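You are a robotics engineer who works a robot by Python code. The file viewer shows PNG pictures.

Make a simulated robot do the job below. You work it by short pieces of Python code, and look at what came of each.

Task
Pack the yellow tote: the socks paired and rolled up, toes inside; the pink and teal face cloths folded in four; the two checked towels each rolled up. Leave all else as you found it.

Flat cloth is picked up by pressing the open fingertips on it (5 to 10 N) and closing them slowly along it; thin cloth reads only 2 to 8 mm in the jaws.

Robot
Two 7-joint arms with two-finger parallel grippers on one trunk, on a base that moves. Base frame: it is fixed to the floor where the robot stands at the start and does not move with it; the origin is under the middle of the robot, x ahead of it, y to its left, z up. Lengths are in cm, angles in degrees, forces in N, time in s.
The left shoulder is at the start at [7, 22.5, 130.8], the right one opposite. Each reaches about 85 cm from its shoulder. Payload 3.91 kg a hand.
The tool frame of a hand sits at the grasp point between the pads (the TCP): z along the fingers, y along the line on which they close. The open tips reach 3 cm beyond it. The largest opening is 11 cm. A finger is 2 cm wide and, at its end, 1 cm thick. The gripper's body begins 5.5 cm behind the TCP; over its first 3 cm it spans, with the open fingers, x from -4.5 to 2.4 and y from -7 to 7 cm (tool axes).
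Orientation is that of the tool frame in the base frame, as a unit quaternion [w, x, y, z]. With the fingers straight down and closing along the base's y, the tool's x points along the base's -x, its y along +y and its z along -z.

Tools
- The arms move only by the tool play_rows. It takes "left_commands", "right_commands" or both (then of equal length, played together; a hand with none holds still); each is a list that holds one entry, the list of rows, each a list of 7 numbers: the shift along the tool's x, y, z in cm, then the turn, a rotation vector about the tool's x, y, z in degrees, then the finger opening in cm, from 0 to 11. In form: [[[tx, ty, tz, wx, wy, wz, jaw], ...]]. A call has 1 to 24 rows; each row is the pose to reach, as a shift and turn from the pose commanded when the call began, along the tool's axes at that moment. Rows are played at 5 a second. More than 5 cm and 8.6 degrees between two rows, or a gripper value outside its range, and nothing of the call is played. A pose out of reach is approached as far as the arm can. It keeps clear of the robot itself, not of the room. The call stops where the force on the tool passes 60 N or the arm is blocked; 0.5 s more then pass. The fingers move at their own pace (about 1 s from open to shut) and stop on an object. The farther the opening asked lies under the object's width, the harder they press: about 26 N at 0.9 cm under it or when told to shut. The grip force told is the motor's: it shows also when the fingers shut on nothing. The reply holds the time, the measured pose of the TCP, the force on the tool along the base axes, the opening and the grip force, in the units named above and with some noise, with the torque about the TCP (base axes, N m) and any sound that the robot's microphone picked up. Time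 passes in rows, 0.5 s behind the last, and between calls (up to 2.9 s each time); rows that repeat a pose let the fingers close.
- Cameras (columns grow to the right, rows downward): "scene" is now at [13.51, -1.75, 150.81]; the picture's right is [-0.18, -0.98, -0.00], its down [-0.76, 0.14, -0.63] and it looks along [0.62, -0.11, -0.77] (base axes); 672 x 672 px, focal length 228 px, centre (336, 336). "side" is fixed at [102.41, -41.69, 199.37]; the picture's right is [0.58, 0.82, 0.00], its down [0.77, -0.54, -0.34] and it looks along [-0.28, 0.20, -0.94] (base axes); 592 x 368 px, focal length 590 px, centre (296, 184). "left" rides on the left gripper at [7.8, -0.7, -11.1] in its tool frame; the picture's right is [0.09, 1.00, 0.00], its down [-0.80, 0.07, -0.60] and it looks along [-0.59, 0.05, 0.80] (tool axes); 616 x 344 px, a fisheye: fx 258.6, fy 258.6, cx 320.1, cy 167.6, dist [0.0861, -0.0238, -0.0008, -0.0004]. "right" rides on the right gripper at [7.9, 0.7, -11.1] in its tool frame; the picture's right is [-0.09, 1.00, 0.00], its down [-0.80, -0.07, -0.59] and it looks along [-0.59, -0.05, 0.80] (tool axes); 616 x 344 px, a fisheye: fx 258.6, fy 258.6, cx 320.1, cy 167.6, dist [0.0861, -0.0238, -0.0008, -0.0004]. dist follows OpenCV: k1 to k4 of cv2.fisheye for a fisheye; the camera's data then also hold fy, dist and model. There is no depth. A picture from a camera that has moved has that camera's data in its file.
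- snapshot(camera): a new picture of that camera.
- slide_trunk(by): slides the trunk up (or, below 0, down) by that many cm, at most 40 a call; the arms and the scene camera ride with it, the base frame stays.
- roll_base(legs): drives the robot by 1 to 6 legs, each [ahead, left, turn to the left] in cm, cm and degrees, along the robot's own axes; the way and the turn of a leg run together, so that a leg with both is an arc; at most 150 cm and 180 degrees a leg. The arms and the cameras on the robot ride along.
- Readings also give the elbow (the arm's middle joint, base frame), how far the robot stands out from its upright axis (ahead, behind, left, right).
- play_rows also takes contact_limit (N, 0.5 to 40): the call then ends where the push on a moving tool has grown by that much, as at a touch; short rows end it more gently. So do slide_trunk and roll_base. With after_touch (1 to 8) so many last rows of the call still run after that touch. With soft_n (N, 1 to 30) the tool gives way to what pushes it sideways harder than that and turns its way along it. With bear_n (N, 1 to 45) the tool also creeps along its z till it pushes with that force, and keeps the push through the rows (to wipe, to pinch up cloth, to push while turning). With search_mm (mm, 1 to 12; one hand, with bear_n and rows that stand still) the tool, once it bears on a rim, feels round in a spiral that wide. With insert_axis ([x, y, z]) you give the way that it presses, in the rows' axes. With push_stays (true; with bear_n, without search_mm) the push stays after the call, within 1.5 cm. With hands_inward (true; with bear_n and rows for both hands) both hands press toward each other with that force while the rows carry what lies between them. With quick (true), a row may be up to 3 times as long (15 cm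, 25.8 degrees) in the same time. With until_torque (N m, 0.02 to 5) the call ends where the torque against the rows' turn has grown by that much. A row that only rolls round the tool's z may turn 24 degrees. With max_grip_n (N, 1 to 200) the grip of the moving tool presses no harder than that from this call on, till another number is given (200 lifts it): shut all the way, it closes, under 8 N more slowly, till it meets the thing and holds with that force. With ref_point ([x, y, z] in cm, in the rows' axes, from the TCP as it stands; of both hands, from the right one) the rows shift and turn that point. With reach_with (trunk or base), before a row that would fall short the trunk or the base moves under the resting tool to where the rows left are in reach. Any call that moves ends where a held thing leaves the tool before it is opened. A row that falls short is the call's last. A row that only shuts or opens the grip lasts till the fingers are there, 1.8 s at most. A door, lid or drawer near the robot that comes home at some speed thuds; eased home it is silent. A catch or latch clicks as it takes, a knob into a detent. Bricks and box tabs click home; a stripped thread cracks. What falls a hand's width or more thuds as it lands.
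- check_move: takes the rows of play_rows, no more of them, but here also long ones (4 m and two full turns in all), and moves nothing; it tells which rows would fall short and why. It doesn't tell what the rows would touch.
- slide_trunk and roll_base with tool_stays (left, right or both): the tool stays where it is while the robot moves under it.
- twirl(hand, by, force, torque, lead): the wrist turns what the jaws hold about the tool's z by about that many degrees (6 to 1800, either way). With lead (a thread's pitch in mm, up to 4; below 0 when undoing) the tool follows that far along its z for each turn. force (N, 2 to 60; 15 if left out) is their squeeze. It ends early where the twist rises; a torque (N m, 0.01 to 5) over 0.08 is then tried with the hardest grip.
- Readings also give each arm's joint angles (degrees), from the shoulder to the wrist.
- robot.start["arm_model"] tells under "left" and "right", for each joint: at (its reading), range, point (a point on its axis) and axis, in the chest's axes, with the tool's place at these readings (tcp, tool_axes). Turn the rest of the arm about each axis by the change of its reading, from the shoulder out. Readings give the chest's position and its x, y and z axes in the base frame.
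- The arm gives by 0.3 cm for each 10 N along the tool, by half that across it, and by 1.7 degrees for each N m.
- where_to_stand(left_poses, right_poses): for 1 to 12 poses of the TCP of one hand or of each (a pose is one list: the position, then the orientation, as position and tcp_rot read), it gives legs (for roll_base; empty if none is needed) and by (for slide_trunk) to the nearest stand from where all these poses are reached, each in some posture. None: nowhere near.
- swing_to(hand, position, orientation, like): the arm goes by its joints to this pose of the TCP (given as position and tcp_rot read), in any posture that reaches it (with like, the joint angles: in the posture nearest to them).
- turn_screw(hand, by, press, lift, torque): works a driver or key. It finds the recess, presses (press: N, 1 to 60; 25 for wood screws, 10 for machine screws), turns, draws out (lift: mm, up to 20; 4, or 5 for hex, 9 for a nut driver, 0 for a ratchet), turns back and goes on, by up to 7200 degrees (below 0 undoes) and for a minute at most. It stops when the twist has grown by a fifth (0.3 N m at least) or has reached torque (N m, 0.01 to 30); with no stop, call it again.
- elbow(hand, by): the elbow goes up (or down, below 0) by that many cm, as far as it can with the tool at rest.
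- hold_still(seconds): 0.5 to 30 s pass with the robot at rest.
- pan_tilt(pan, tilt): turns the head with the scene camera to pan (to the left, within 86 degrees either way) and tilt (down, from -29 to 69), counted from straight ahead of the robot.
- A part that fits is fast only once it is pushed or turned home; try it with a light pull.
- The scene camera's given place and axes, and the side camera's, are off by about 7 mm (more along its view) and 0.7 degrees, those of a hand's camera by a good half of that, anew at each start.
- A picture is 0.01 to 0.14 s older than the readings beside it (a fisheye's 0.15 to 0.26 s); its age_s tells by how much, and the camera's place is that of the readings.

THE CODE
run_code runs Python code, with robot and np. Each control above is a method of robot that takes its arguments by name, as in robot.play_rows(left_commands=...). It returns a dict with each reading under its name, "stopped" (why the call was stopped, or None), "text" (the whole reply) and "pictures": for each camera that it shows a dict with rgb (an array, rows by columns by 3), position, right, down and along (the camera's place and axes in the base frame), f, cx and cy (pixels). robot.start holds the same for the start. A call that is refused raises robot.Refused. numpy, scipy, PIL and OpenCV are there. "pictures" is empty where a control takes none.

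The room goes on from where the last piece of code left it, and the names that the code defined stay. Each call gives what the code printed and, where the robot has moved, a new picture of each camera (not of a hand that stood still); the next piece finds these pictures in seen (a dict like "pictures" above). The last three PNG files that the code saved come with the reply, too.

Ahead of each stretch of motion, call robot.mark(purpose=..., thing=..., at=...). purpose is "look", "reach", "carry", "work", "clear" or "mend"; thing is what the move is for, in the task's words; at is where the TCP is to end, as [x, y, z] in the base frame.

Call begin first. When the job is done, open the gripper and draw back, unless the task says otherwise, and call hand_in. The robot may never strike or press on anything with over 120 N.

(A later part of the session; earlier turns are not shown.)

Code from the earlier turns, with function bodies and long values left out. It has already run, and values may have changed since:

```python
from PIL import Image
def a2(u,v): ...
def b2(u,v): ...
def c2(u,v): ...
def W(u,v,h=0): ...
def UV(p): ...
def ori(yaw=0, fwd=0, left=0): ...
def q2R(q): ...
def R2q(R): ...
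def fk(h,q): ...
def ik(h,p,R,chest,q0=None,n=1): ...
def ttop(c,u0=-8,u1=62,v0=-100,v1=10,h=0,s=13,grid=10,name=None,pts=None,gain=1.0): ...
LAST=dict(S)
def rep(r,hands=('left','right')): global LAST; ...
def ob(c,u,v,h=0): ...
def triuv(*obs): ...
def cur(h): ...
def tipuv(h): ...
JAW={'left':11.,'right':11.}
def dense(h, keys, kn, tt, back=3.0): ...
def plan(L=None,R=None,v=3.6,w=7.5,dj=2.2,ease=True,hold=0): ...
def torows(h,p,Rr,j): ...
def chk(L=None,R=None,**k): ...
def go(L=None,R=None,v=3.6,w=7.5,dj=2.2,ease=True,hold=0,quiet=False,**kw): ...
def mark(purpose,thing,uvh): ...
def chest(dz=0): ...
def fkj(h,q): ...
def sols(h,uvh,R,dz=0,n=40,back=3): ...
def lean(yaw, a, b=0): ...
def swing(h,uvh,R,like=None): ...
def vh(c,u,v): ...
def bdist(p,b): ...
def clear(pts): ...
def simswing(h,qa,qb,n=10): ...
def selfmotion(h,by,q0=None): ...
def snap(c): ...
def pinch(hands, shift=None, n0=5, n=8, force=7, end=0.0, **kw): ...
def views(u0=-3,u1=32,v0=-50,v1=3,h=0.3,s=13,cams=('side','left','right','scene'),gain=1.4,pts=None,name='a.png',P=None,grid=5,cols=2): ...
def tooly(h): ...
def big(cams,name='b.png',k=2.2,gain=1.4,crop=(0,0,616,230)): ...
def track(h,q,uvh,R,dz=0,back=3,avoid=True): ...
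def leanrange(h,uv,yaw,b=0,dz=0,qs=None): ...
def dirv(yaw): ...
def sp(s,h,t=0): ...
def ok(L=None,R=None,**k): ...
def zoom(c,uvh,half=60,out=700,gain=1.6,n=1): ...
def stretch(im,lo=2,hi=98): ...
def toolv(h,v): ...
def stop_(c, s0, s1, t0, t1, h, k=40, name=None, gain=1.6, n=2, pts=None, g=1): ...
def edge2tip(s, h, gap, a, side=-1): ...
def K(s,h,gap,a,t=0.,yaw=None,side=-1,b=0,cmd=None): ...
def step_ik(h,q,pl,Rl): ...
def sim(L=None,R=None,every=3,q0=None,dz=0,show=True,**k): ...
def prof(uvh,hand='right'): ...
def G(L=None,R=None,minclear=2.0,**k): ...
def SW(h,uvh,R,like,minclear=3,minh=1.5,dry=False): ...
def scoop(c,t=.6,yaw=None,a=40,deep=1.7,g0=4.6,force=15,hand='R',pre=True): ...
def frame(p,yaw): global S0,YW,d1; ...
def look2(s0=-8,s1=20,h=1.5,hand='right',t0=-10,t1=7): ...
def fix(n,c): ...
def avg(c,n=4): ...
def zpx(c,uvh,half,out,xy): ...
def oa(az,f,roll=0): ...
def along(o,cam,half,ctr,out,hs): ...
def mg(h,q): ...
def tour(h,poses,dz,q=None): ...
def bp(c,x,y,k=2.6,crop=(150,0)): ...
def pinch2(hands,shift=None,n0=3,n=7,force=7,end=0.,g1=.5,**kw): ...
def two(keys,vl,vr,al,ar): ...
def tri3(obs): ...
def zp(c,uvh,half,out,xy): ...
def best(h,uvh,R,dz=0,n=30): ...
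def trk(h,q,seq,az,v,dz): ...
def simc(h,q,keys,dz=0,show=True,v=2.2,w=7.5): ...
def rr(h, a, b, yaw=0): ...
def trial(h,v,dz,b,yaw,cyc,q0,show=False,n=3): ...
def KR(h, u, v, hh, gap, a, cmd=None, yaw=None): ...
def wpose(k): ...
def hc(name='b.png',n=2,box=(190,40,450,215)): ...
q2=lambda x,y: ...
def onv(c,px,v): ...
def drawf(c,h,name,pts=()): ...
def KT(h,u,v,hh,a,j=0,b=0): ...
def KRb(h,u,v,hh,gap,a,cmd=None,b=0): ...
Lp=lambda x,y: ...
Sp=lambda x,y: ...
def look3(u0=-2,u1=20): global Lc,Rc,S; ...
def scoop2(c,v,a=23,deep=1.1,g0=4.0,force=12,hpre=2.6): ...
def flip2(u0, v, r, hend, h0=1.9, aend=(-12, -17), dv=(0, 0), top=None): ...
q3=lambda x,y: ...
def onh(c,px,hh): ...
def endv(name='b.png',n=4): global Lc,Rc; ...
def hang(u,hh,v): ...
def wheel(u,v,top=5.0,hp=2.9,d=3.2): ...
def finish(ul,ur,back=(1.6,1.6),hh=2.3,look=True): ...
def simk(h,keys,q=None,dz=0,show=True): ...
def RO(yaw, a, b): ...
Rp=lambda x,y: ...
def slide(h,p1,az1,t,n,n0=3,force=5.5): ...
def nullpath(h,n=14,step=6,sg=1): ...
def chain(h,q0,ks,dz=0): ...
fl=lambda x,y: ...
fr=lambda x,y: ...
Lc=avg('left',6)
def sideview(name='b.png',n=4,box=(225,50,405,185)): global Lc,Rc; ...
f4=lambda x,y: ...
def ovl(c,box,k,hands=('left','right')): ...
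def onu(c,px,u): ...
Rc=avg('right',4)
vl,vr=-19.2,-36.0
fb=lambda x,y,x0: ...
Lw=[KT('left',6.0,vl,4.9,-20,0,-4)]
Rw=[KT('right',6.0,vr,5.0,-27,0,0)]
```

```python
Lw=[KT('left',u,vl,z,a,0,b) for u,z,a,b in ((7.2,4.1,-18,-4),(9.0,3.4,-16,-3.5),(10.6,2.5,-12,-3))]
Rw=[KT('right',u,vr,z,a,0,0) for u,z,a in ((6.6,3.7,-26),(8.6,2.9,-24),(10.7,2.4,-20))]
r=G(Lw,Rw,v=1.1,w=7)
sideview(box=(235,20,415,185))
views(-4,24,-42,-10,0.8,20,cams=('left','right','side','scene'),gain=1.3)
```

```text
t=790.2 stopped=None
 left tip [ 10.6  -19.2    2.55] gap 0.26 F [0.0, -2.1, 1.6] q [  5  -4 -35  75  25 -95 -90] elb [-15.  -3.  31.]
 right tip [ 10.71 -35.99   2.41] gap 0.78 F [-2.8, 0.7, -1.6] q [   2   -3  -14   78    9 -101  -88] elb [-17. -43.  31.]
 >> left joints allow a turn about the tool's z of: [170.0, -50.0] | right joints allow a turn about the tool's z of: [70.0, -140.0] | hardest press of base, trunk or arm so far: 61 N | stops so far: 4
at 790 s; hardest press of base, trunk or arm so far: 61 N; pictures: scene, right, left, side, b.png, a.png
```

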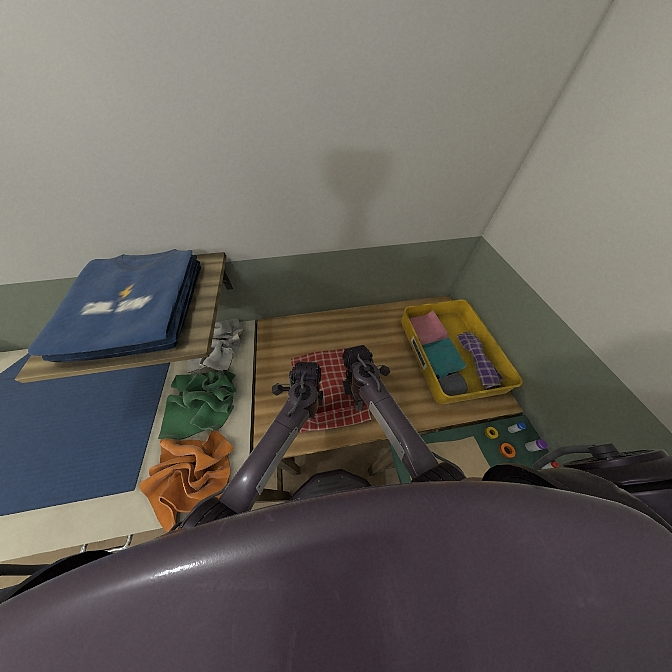

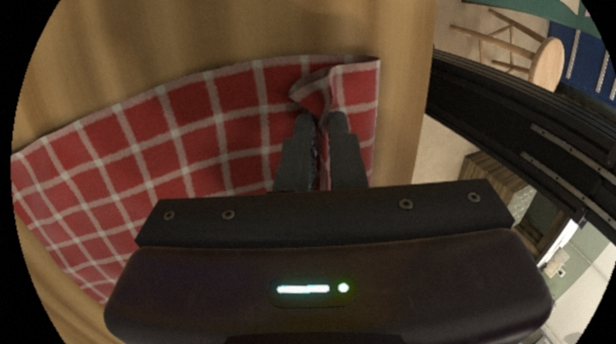

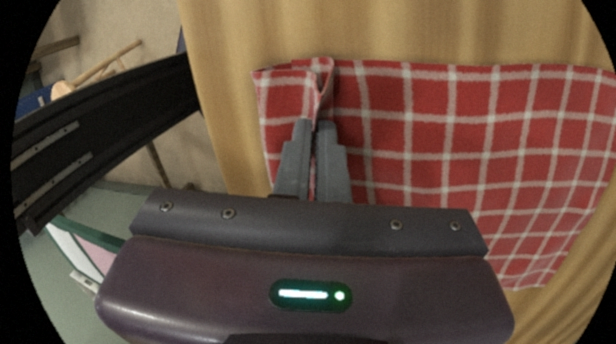

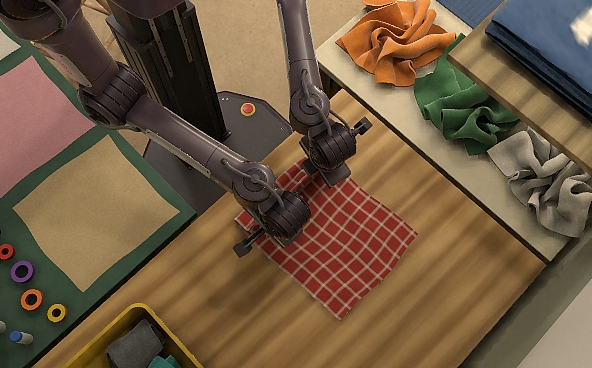

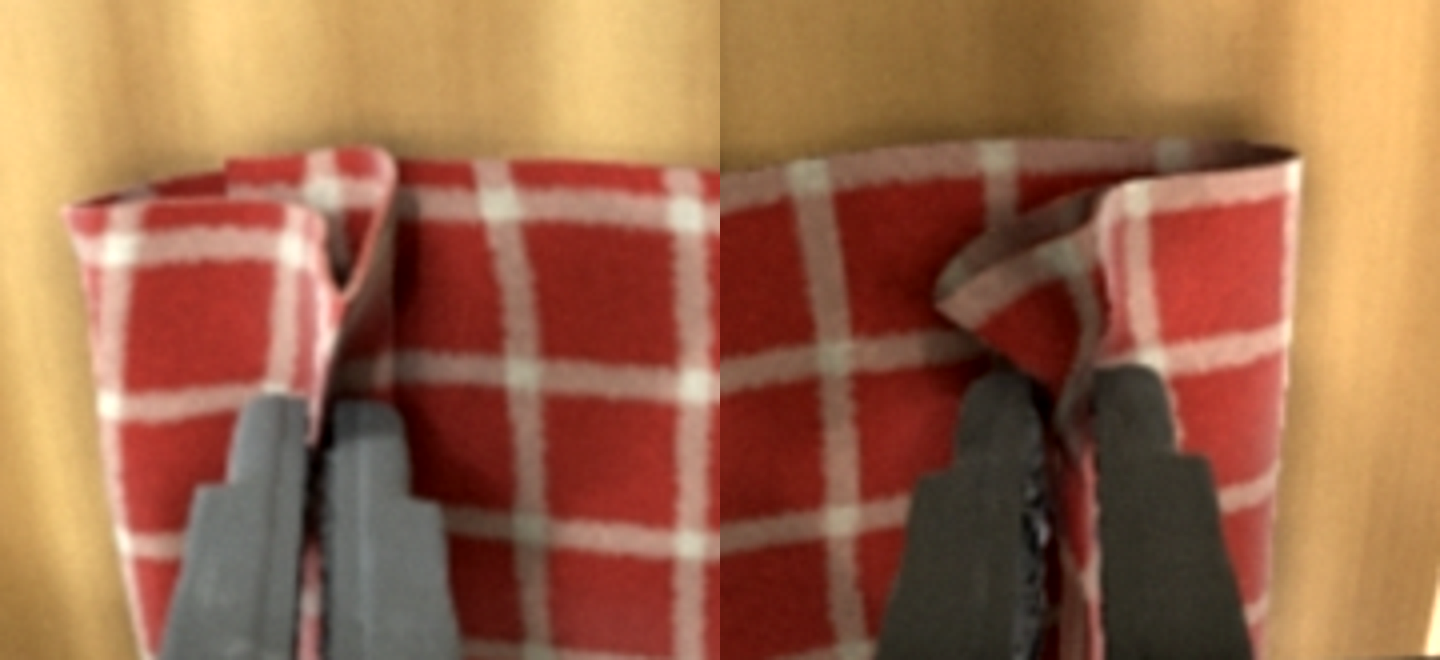

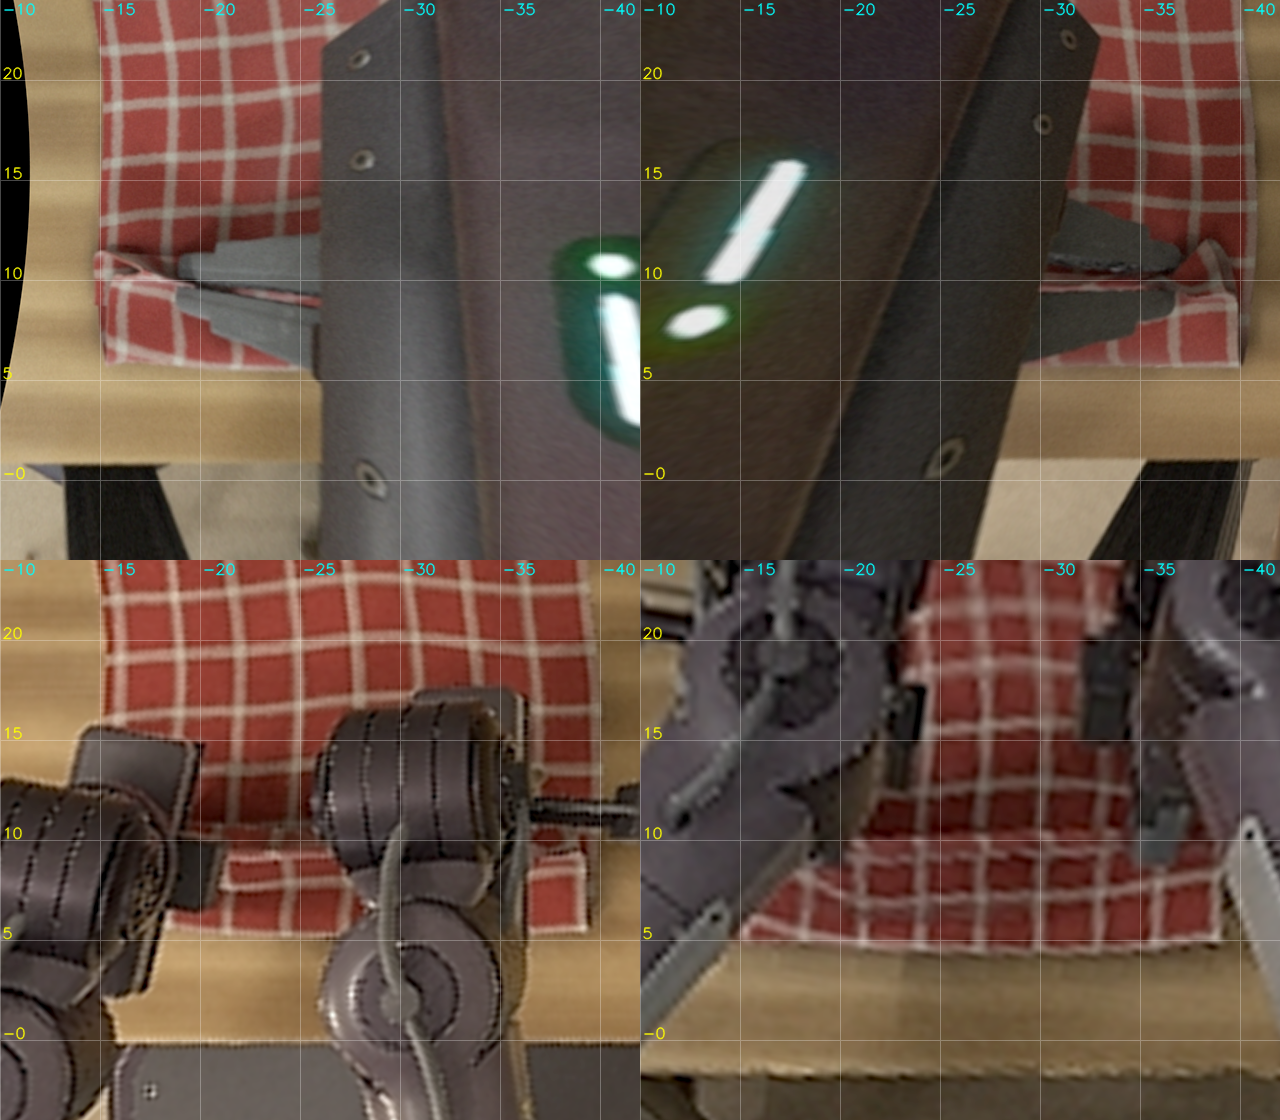

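```python
def letgo(ul,ur,hh,back,h2=None):
    h2=hh-.5 if h2 is None else h2
    L=[KRb('left',ul+.2,vl,hh-.2,2.0,-9,None,-2.5),KRb('left',ul+1.0,vl,h2,2.7,-3,None,-2),KRb('left',ul+.4,vl,5.2,3.4,5,None,-1),KRb('left',back[0],vl,5.2,4.2,23)]
    R=[KRb('right',ur+.2,vr,hh-.2,2.0,-13),KRb('right',ur+1.0,vr,h2,2.7,-5),KRb('right',ur+.4,vr,5.2,3.4,5),KRb('right',back[1],vr,5.2,4.2,23)]
    mark('clear','red checked towel',((back[0]+back[1])/2+2,(vl+vr)/2,6))
    G(L[:2],R[:2],v=.9,dj=.8,quiet=True,ease=False)
    return G(L[2:],R[2:],v=2.2)
r=letgo(10.4,10.3,2.3,(3.2,3.2),h2=1.7)
look3()
```

```text
t=793.6 stopped=None
 left tip [  5.06 -19.53   6.03] gap 4.29 F [0.2, -1.7, 1.2] q [-17  16 -53 107  42 -60 -87] elb [-27.   7.  32.]
 right tip [  5.13 -35.88   6.1 ] gap 4.15 F [-0.2, 0.2, -1.3] q [-32  18 -30 115  26 -56 -84] elb [-34. -53.  35.]
 >> left joints allow a turn about the tool's z of: [270.0, -60.0] | right joints allow a turn about the tool's z of: [50.0, -240.0] | hardest press of base, trunk or arm so far: 61 N | stops so far: 4
at 794 s; hardest press of base, trunk or arm so far: 61 N; pictures: scene, right, left, side, b.png, a.png
```

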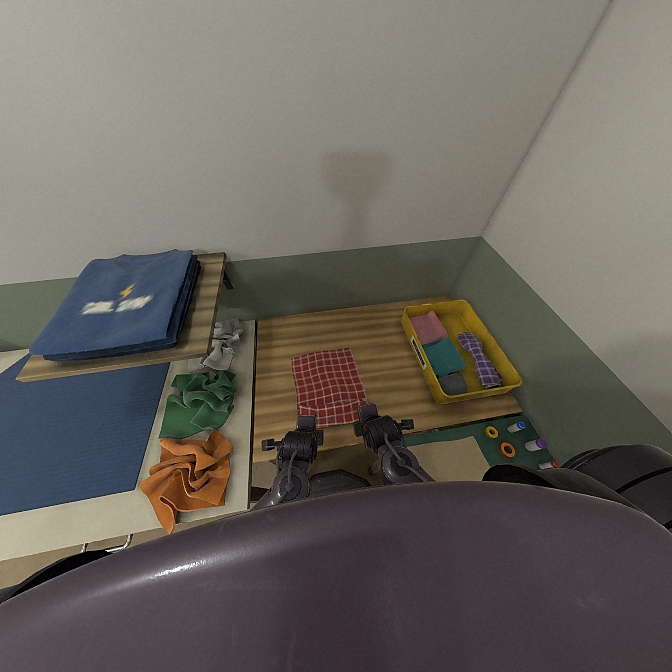

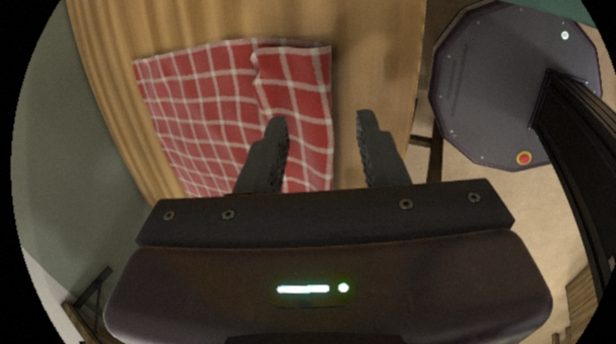

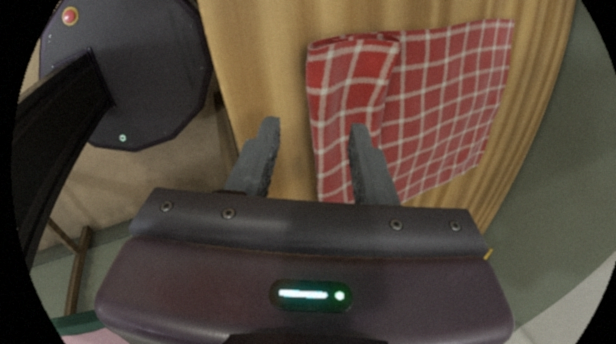

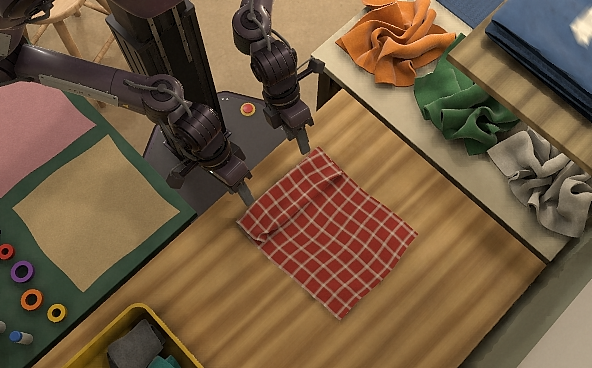

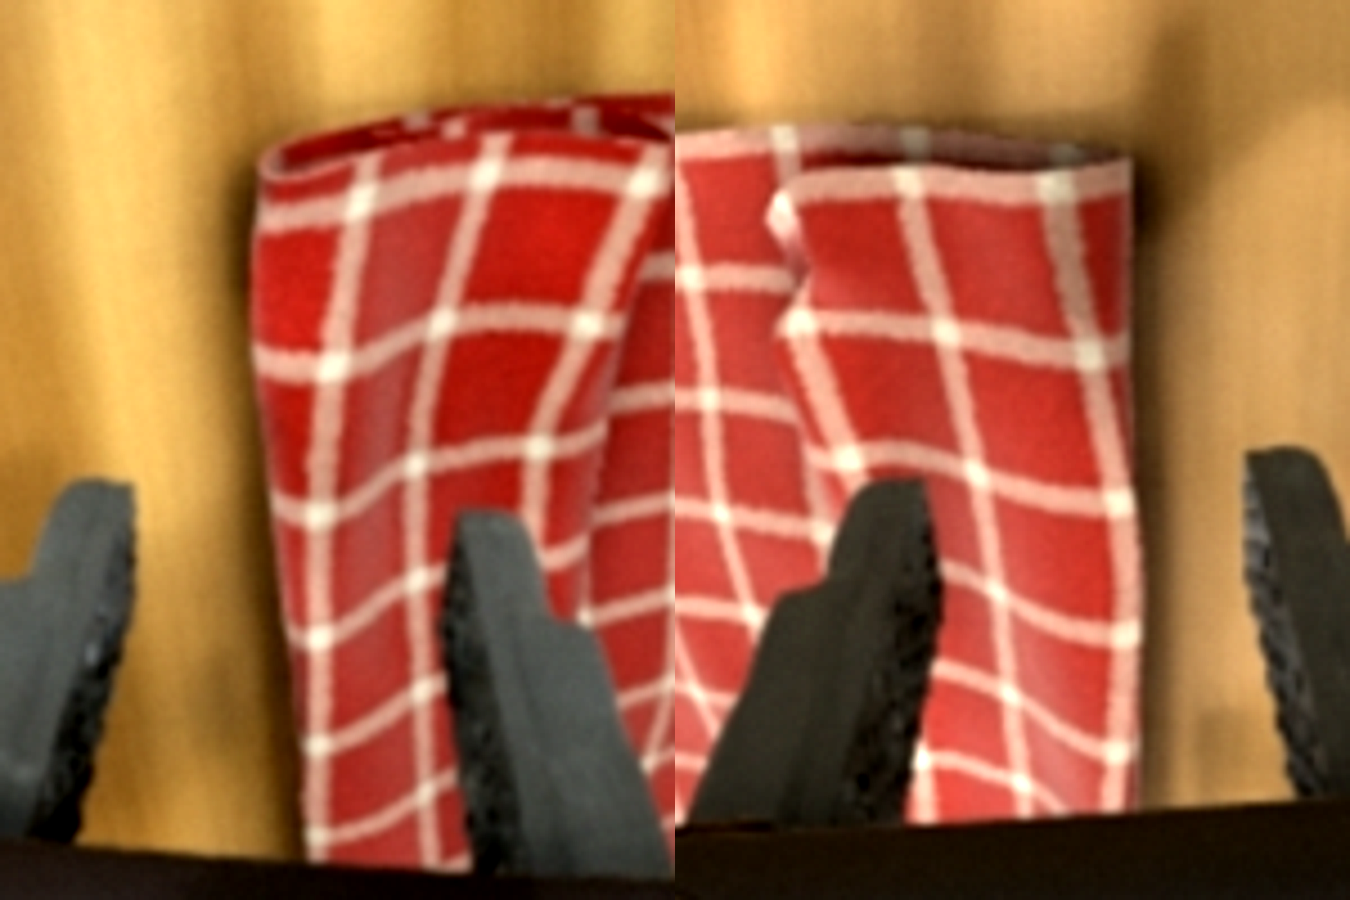

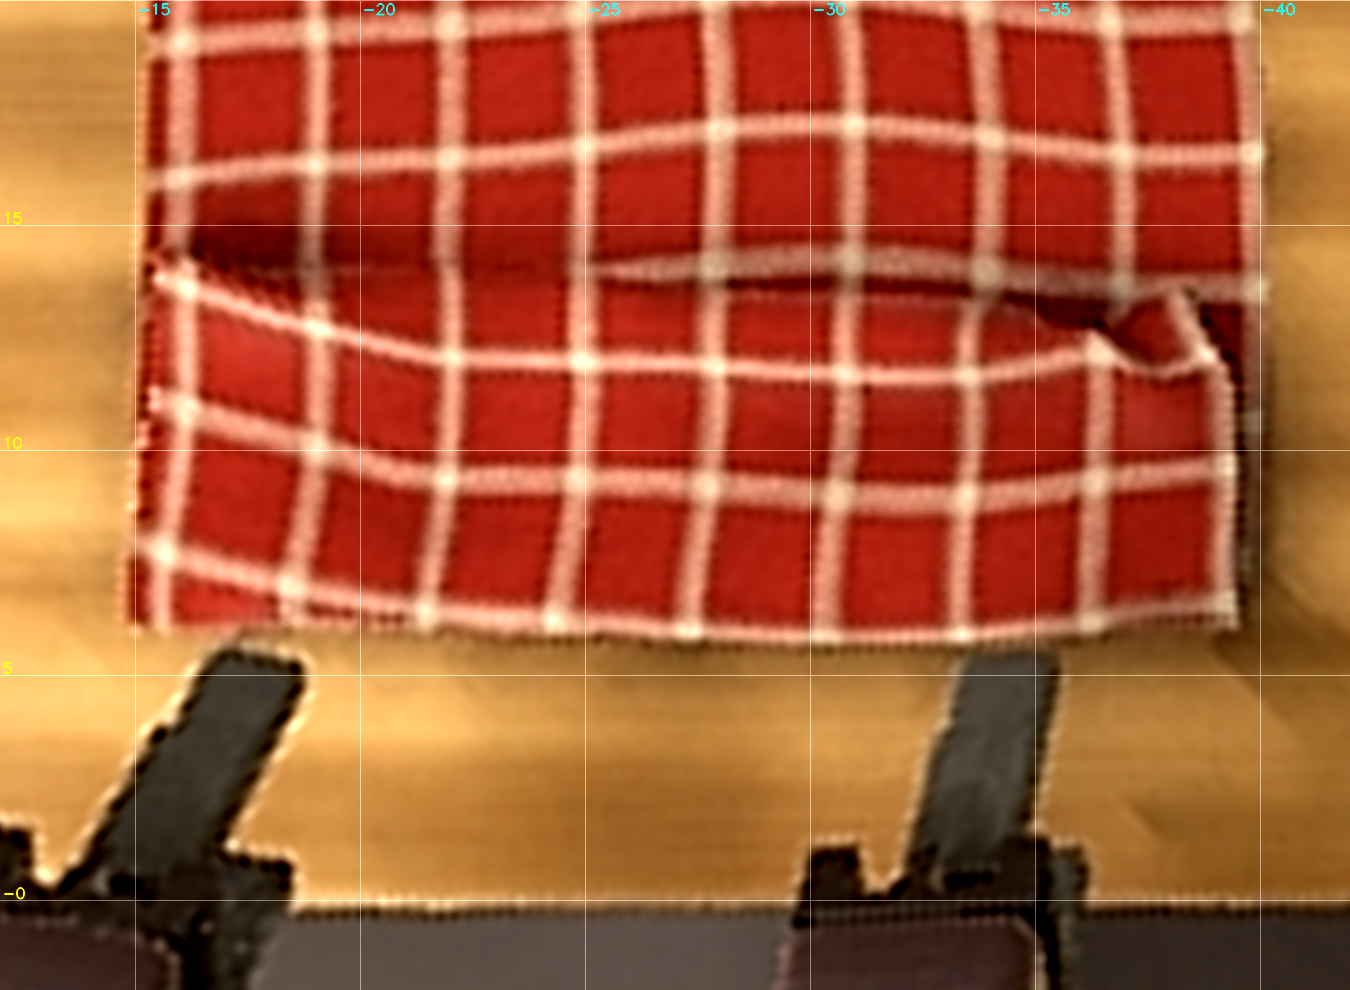

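```python
print(onh(Lc,fb(255,360,250),.9),onh(Rc,fb(1130-675,350,230),.9))
r=scoop2((6.25,6.25),(vl,vr),a=25,deep=1.25,g0=4.2,force=14,hpre=2.8)
sideview(box=(235,20,415,185))
```

```text
[  6.16 -18.7    0.9 ] [  6.32 -37.11   0.9 ]
t=797.2 stopped=stopped in row 5 (left hand): the held thing left the tool; the commanded pose is now the measured one
 left tip [  8.04 -19.27   0.79] gap 0.55 F [0.4, -2.4, 0.8] q [-16  12 -46  95  30 -50 -81] elb [-26.   5.  31.]
 right tip [  8.07 -36.02   0.77] gap 0.70 F [-1.0, -0.7, 0.2] q [-27  14 -27 102  19 -47 -79] elb [-32. -51.  33.]
 >> left joints allow a turn about the tool's z of: [250.0, -50.0] | right joints allow a turn about the tool's z of: [50.0, -230.0] | hardest press of base, trunk or arm so far: 61 N | stops so far: 4 | stopped in row 5 (left hand): the held thing left the tool; the commanded pose is now the measured one
Traceback (most recent call last):
  File "code321", line 2, in <module>
    r=scoop2((6.25,6.25),(vl,vr),a=25,deep=1.25,g0=4.2,force=14,hpre=2.8)
  File "code227", line 8, in scoop2
    return G(B['left'],B['right'],v=.8,dj=.8,hold=2,max_grip_n=force,ease=False)
  File "code52", line 10, in G
    if r['stopped'] or 'out of reach' in r['text'] or 'leant' in r['text']: raise RuntimeError(r['text'][-400:])
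                                                                            ^^^^^^^^^^^^^^^^^^^^^^^^^^^^^^^^^^^^
RuntimeError: x, y, heading: [30.31, -20.33, 9.2]
stands out: [37.0, 26.0, 34.0, 36.0]
chest position: [30.64, -20.02, 140.4]
chest axes: [[0.9865, 0.1636, -0.0013], [-0.1636, 0.9865, 0.0003], [0.0013, -0.0001, 1.0]]
head pan, tilt: [-10.1, 54.9]
hardest press of base, trunk or arm so far: 61 N
stops so far: 4
stopped in row 5 (left hand): the held thing left the tool; the commanded pose is now the measured one
at 797 s; hardest press of base, trunk or arm so far: 61 N; pictures: scene, right, left, side
```

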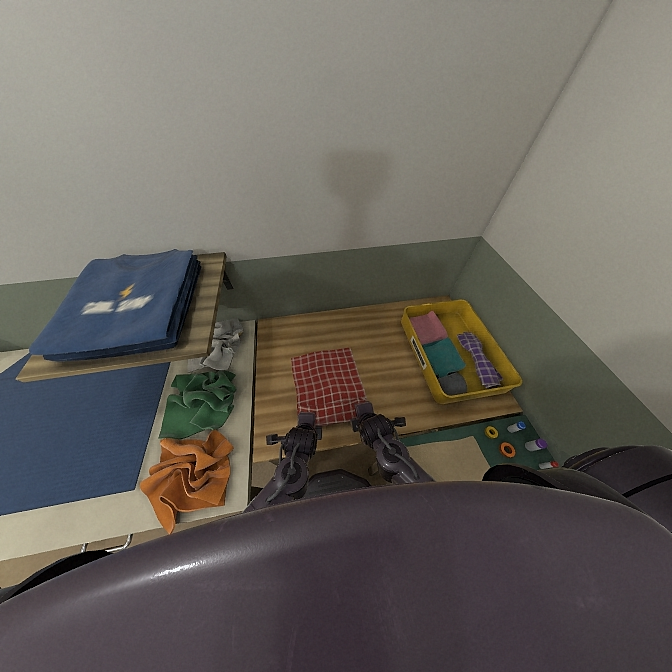

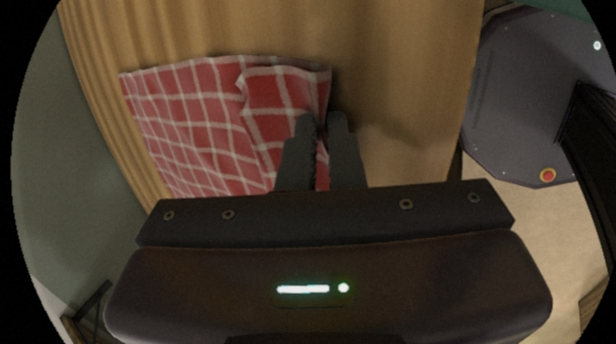

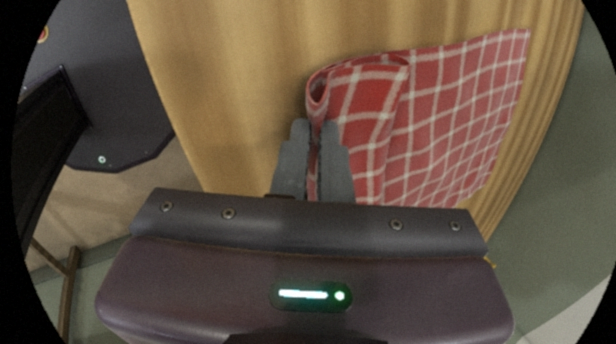

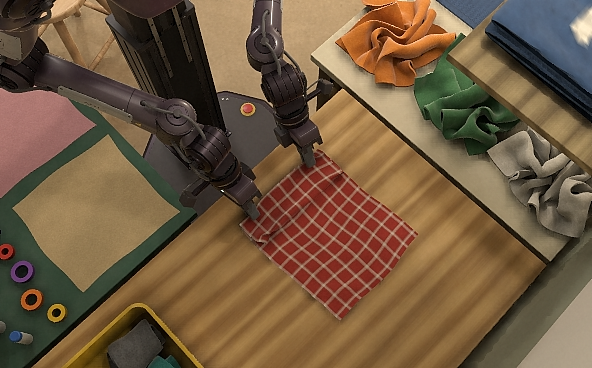

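```python
print(LAST['left_grip_force'],LAST['right_grip_force'],JAW)
sideview(box=(235,20,415,185))
```

```text
0.3 0.0 {'left': 0.0, 'right': 0.0}
at 797 s; hardest press of base, trunk or arm so far: 61 N; pictures: b.png
```

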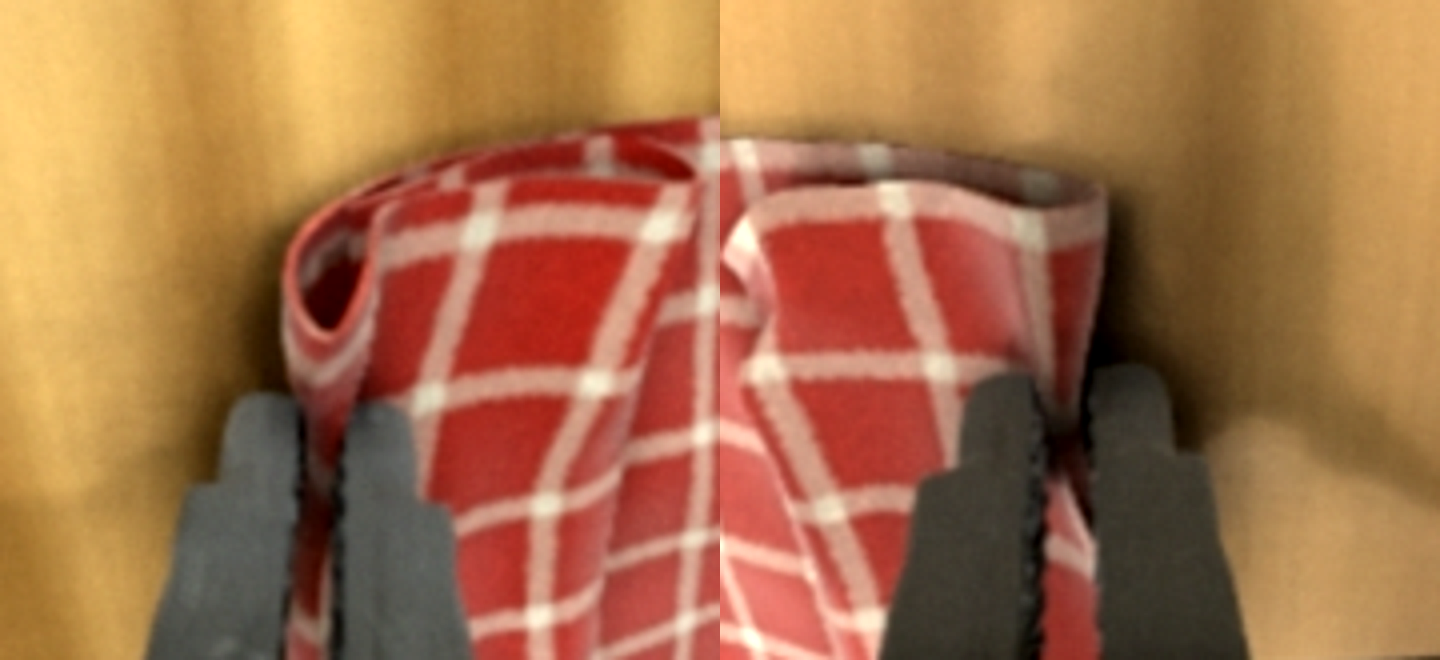

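```python
r=rep(robot.play_rows(left_commands=[[[0,0,0,0,0,0,0]]*2],right_commands=[[[0,0,0,0,0,0,0]]*2],max_grip_n=14))
print(LAST['left_grip_force'],LAST['right_grip_force'])
sideview(box=(235,20,415,185))
```

```text
t=799.0 stopped=None
 left tip [  8.05 -19.32   0.81] gap 0.26 F [0.8, -1.9, 1.3] q [-16  12 -46  95  30 -50 -81] elb [-27.   5.  31.]
 right tip [  8.01 -36.03   0.74] gap 0.23 F [-1.6, 0.4, 0.0] q [-27  14 -27 102  18 -47 -79] elb [-32. -51.  33.]
 >> left joints allow a turn about the tool's z of: [250.0, -50.0] | right joints allow a turn about the tool's z of: [50.0, -230.0] | hardest press of base, trunk or arm so far: 61 N | stops so far: 4
13.0 13.6
at 799 s; hardest press of base, trunk or arm so far: 61 N; pictures: scene, right, left, side, b.png
```

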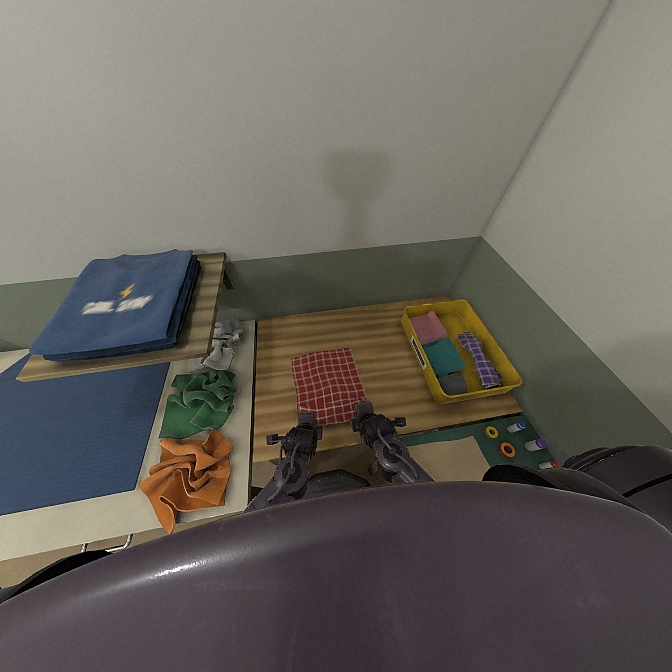

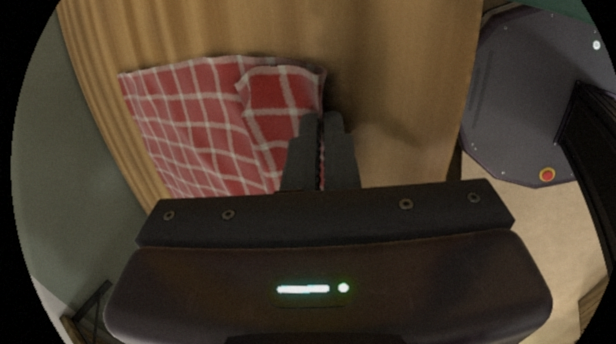

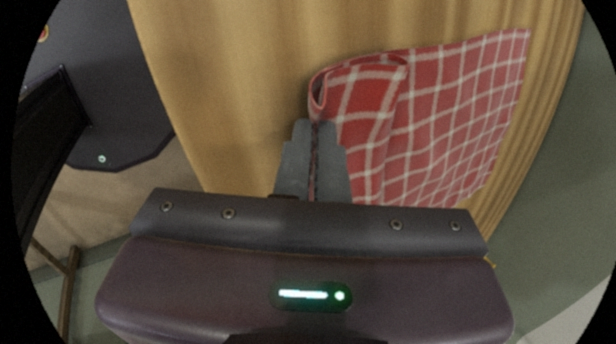

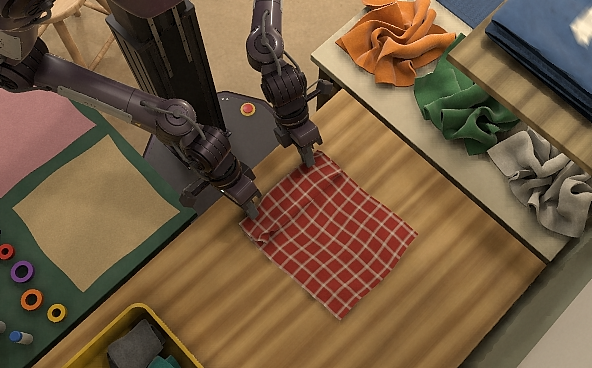

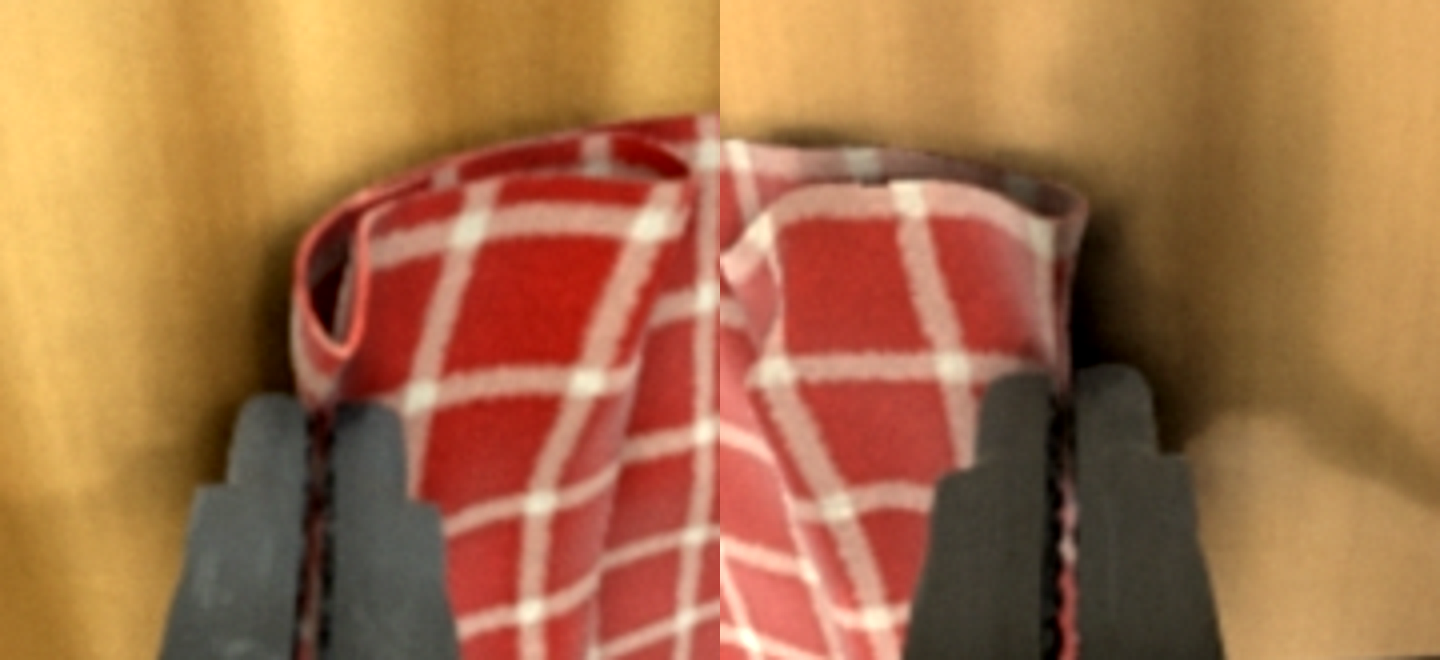

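```python
r=hang((3.6,3.5),(6.0,6.5),(vl,vr))
sideview(box=(235,20,415,185))
D=avg('side',4);Image.fromarray(stretch(ttop(D,-4,34,-43,-12,0.5,28,5))).save('a.png')
```

```text
t=801.4 stopped=None
 left tip [  3.57 -19.18   6.  ] gap 0.26 F [-0.9, 0.0, 0.1] q [   1    3  -47   89   37 -106  -91] elb [-18.   0.  30.]
 right tip [  3.53 -35.96   6.55] gap 0.23 F [-2.2, 0.7, -1.1] q [ -10    2  -18   98   13 -108  -87] elb [-23. -45.  31.]
 >> left joints allow a turn about the tool's z of: [130.0, -50.0] | right joints allow a turn about the tool's z of: [50.0, -110.0] | hardest press of base, trunk or arm so far: 61 N | stops so far: 4
at 801 s; hardest press of base, trunk or arm so far: 61 N; pictures: scene, right, left, side, b.png, a.png
```

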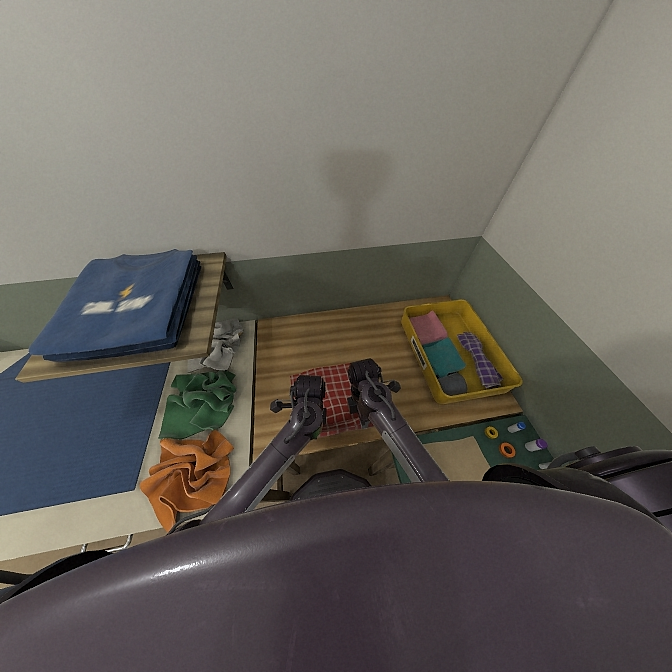

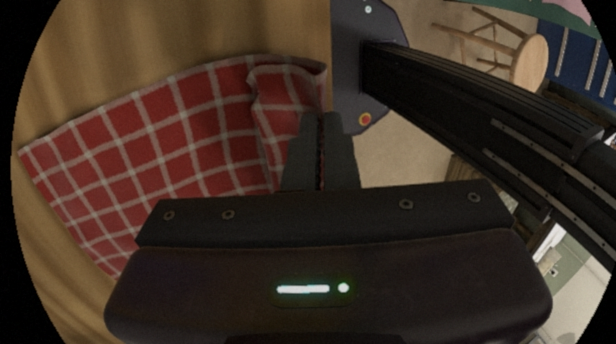

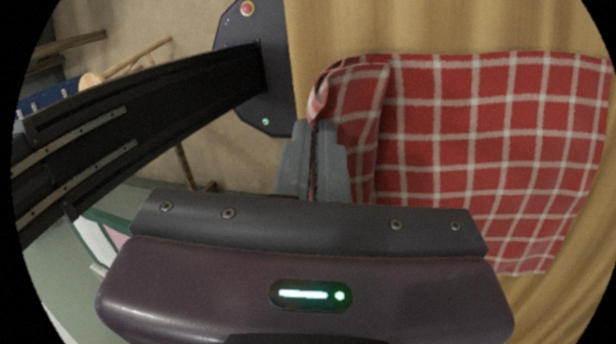

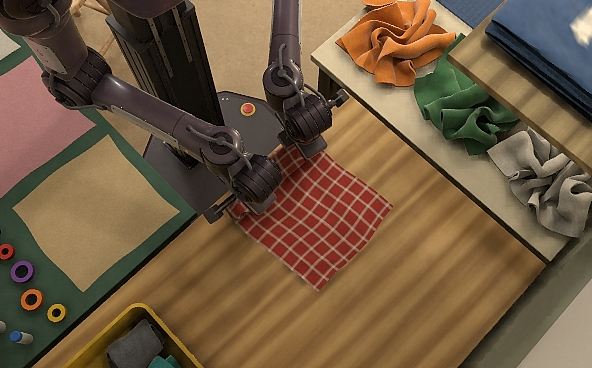

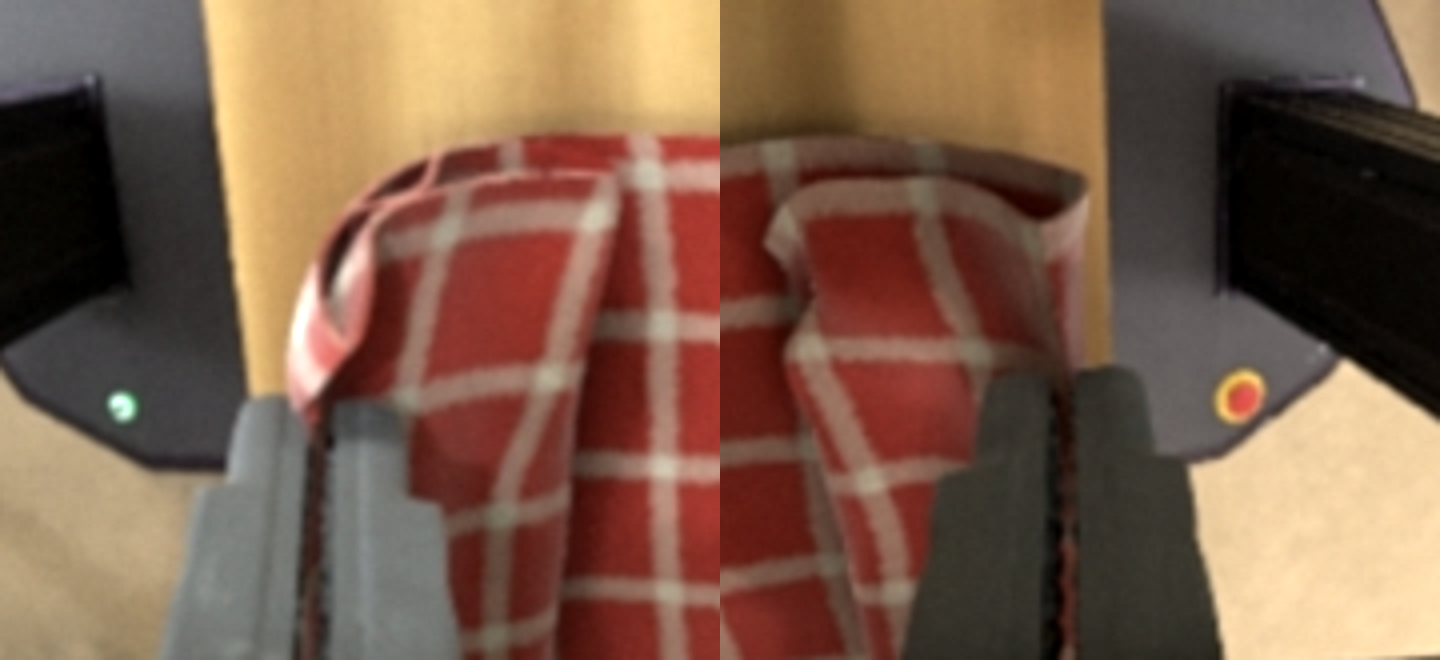

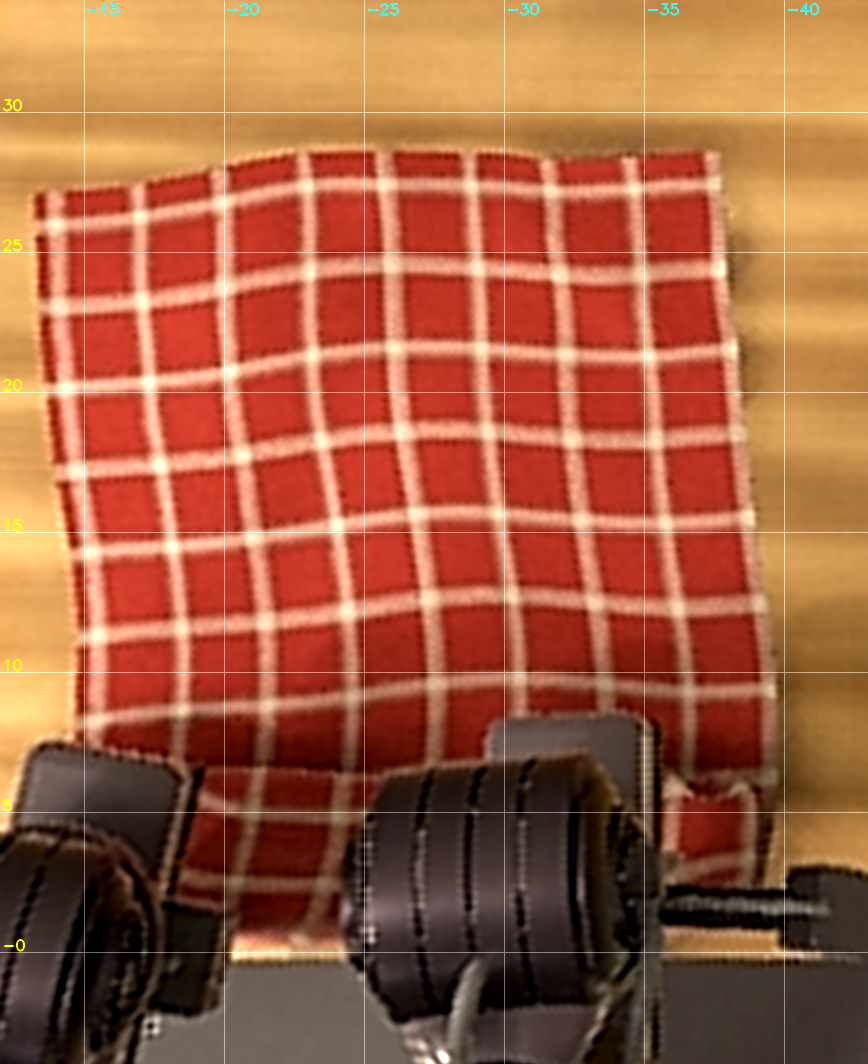

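```python
Lw=[KT('left',u,vl,z,a,0,b) for u,z,a,b in ((5.8,6.2,-14,-3.5),(8.2,5.8,-10,-3),(9.6,5.0,-7,-2.5))]
Rw=[KT('right',u,vr,z,a,0,0) for u,z,a in ((5.6,6.6,-19),(8.0,6.2,-15),(9.5,5.3,-11))]
r=G(Lw,Rw,v=1.2,w=7)
sideview(box=(235,20,415,185))
D=avg('side',4);Image.fromarray(stretch(ttop(D,-4,34,-43,-12,0.5,28,5))).save('a.png')
```

```text
t=803.1 stopped=None
 left tip [  9.61 -19.16   4.99] gap 0.26 F [-0.2, -2.3, 1.1] q [  2   0 -41  86  34 -95 -94] elb [-17.  -1.  30.]
 right tip [  9.52 -36.03   5.27] gap 0.23 F [-2.5, 0.7, 0.1] q [ -6   1 -17  94  12 -99 -87] elb [-21. -45.  30.]
 >> left joints allow a turn about the tool's z of: [170.0, -80.0] | right joints allow a turn about the tool's z of: [70.0, -130.0] | hardest press of base, trunk or arm so far: 61 N | stops so far: 4
at 803 s; hardest press of base, trunk or arm so far: 61 N; pictures: scene, right, left, side, b.png, a.png
```

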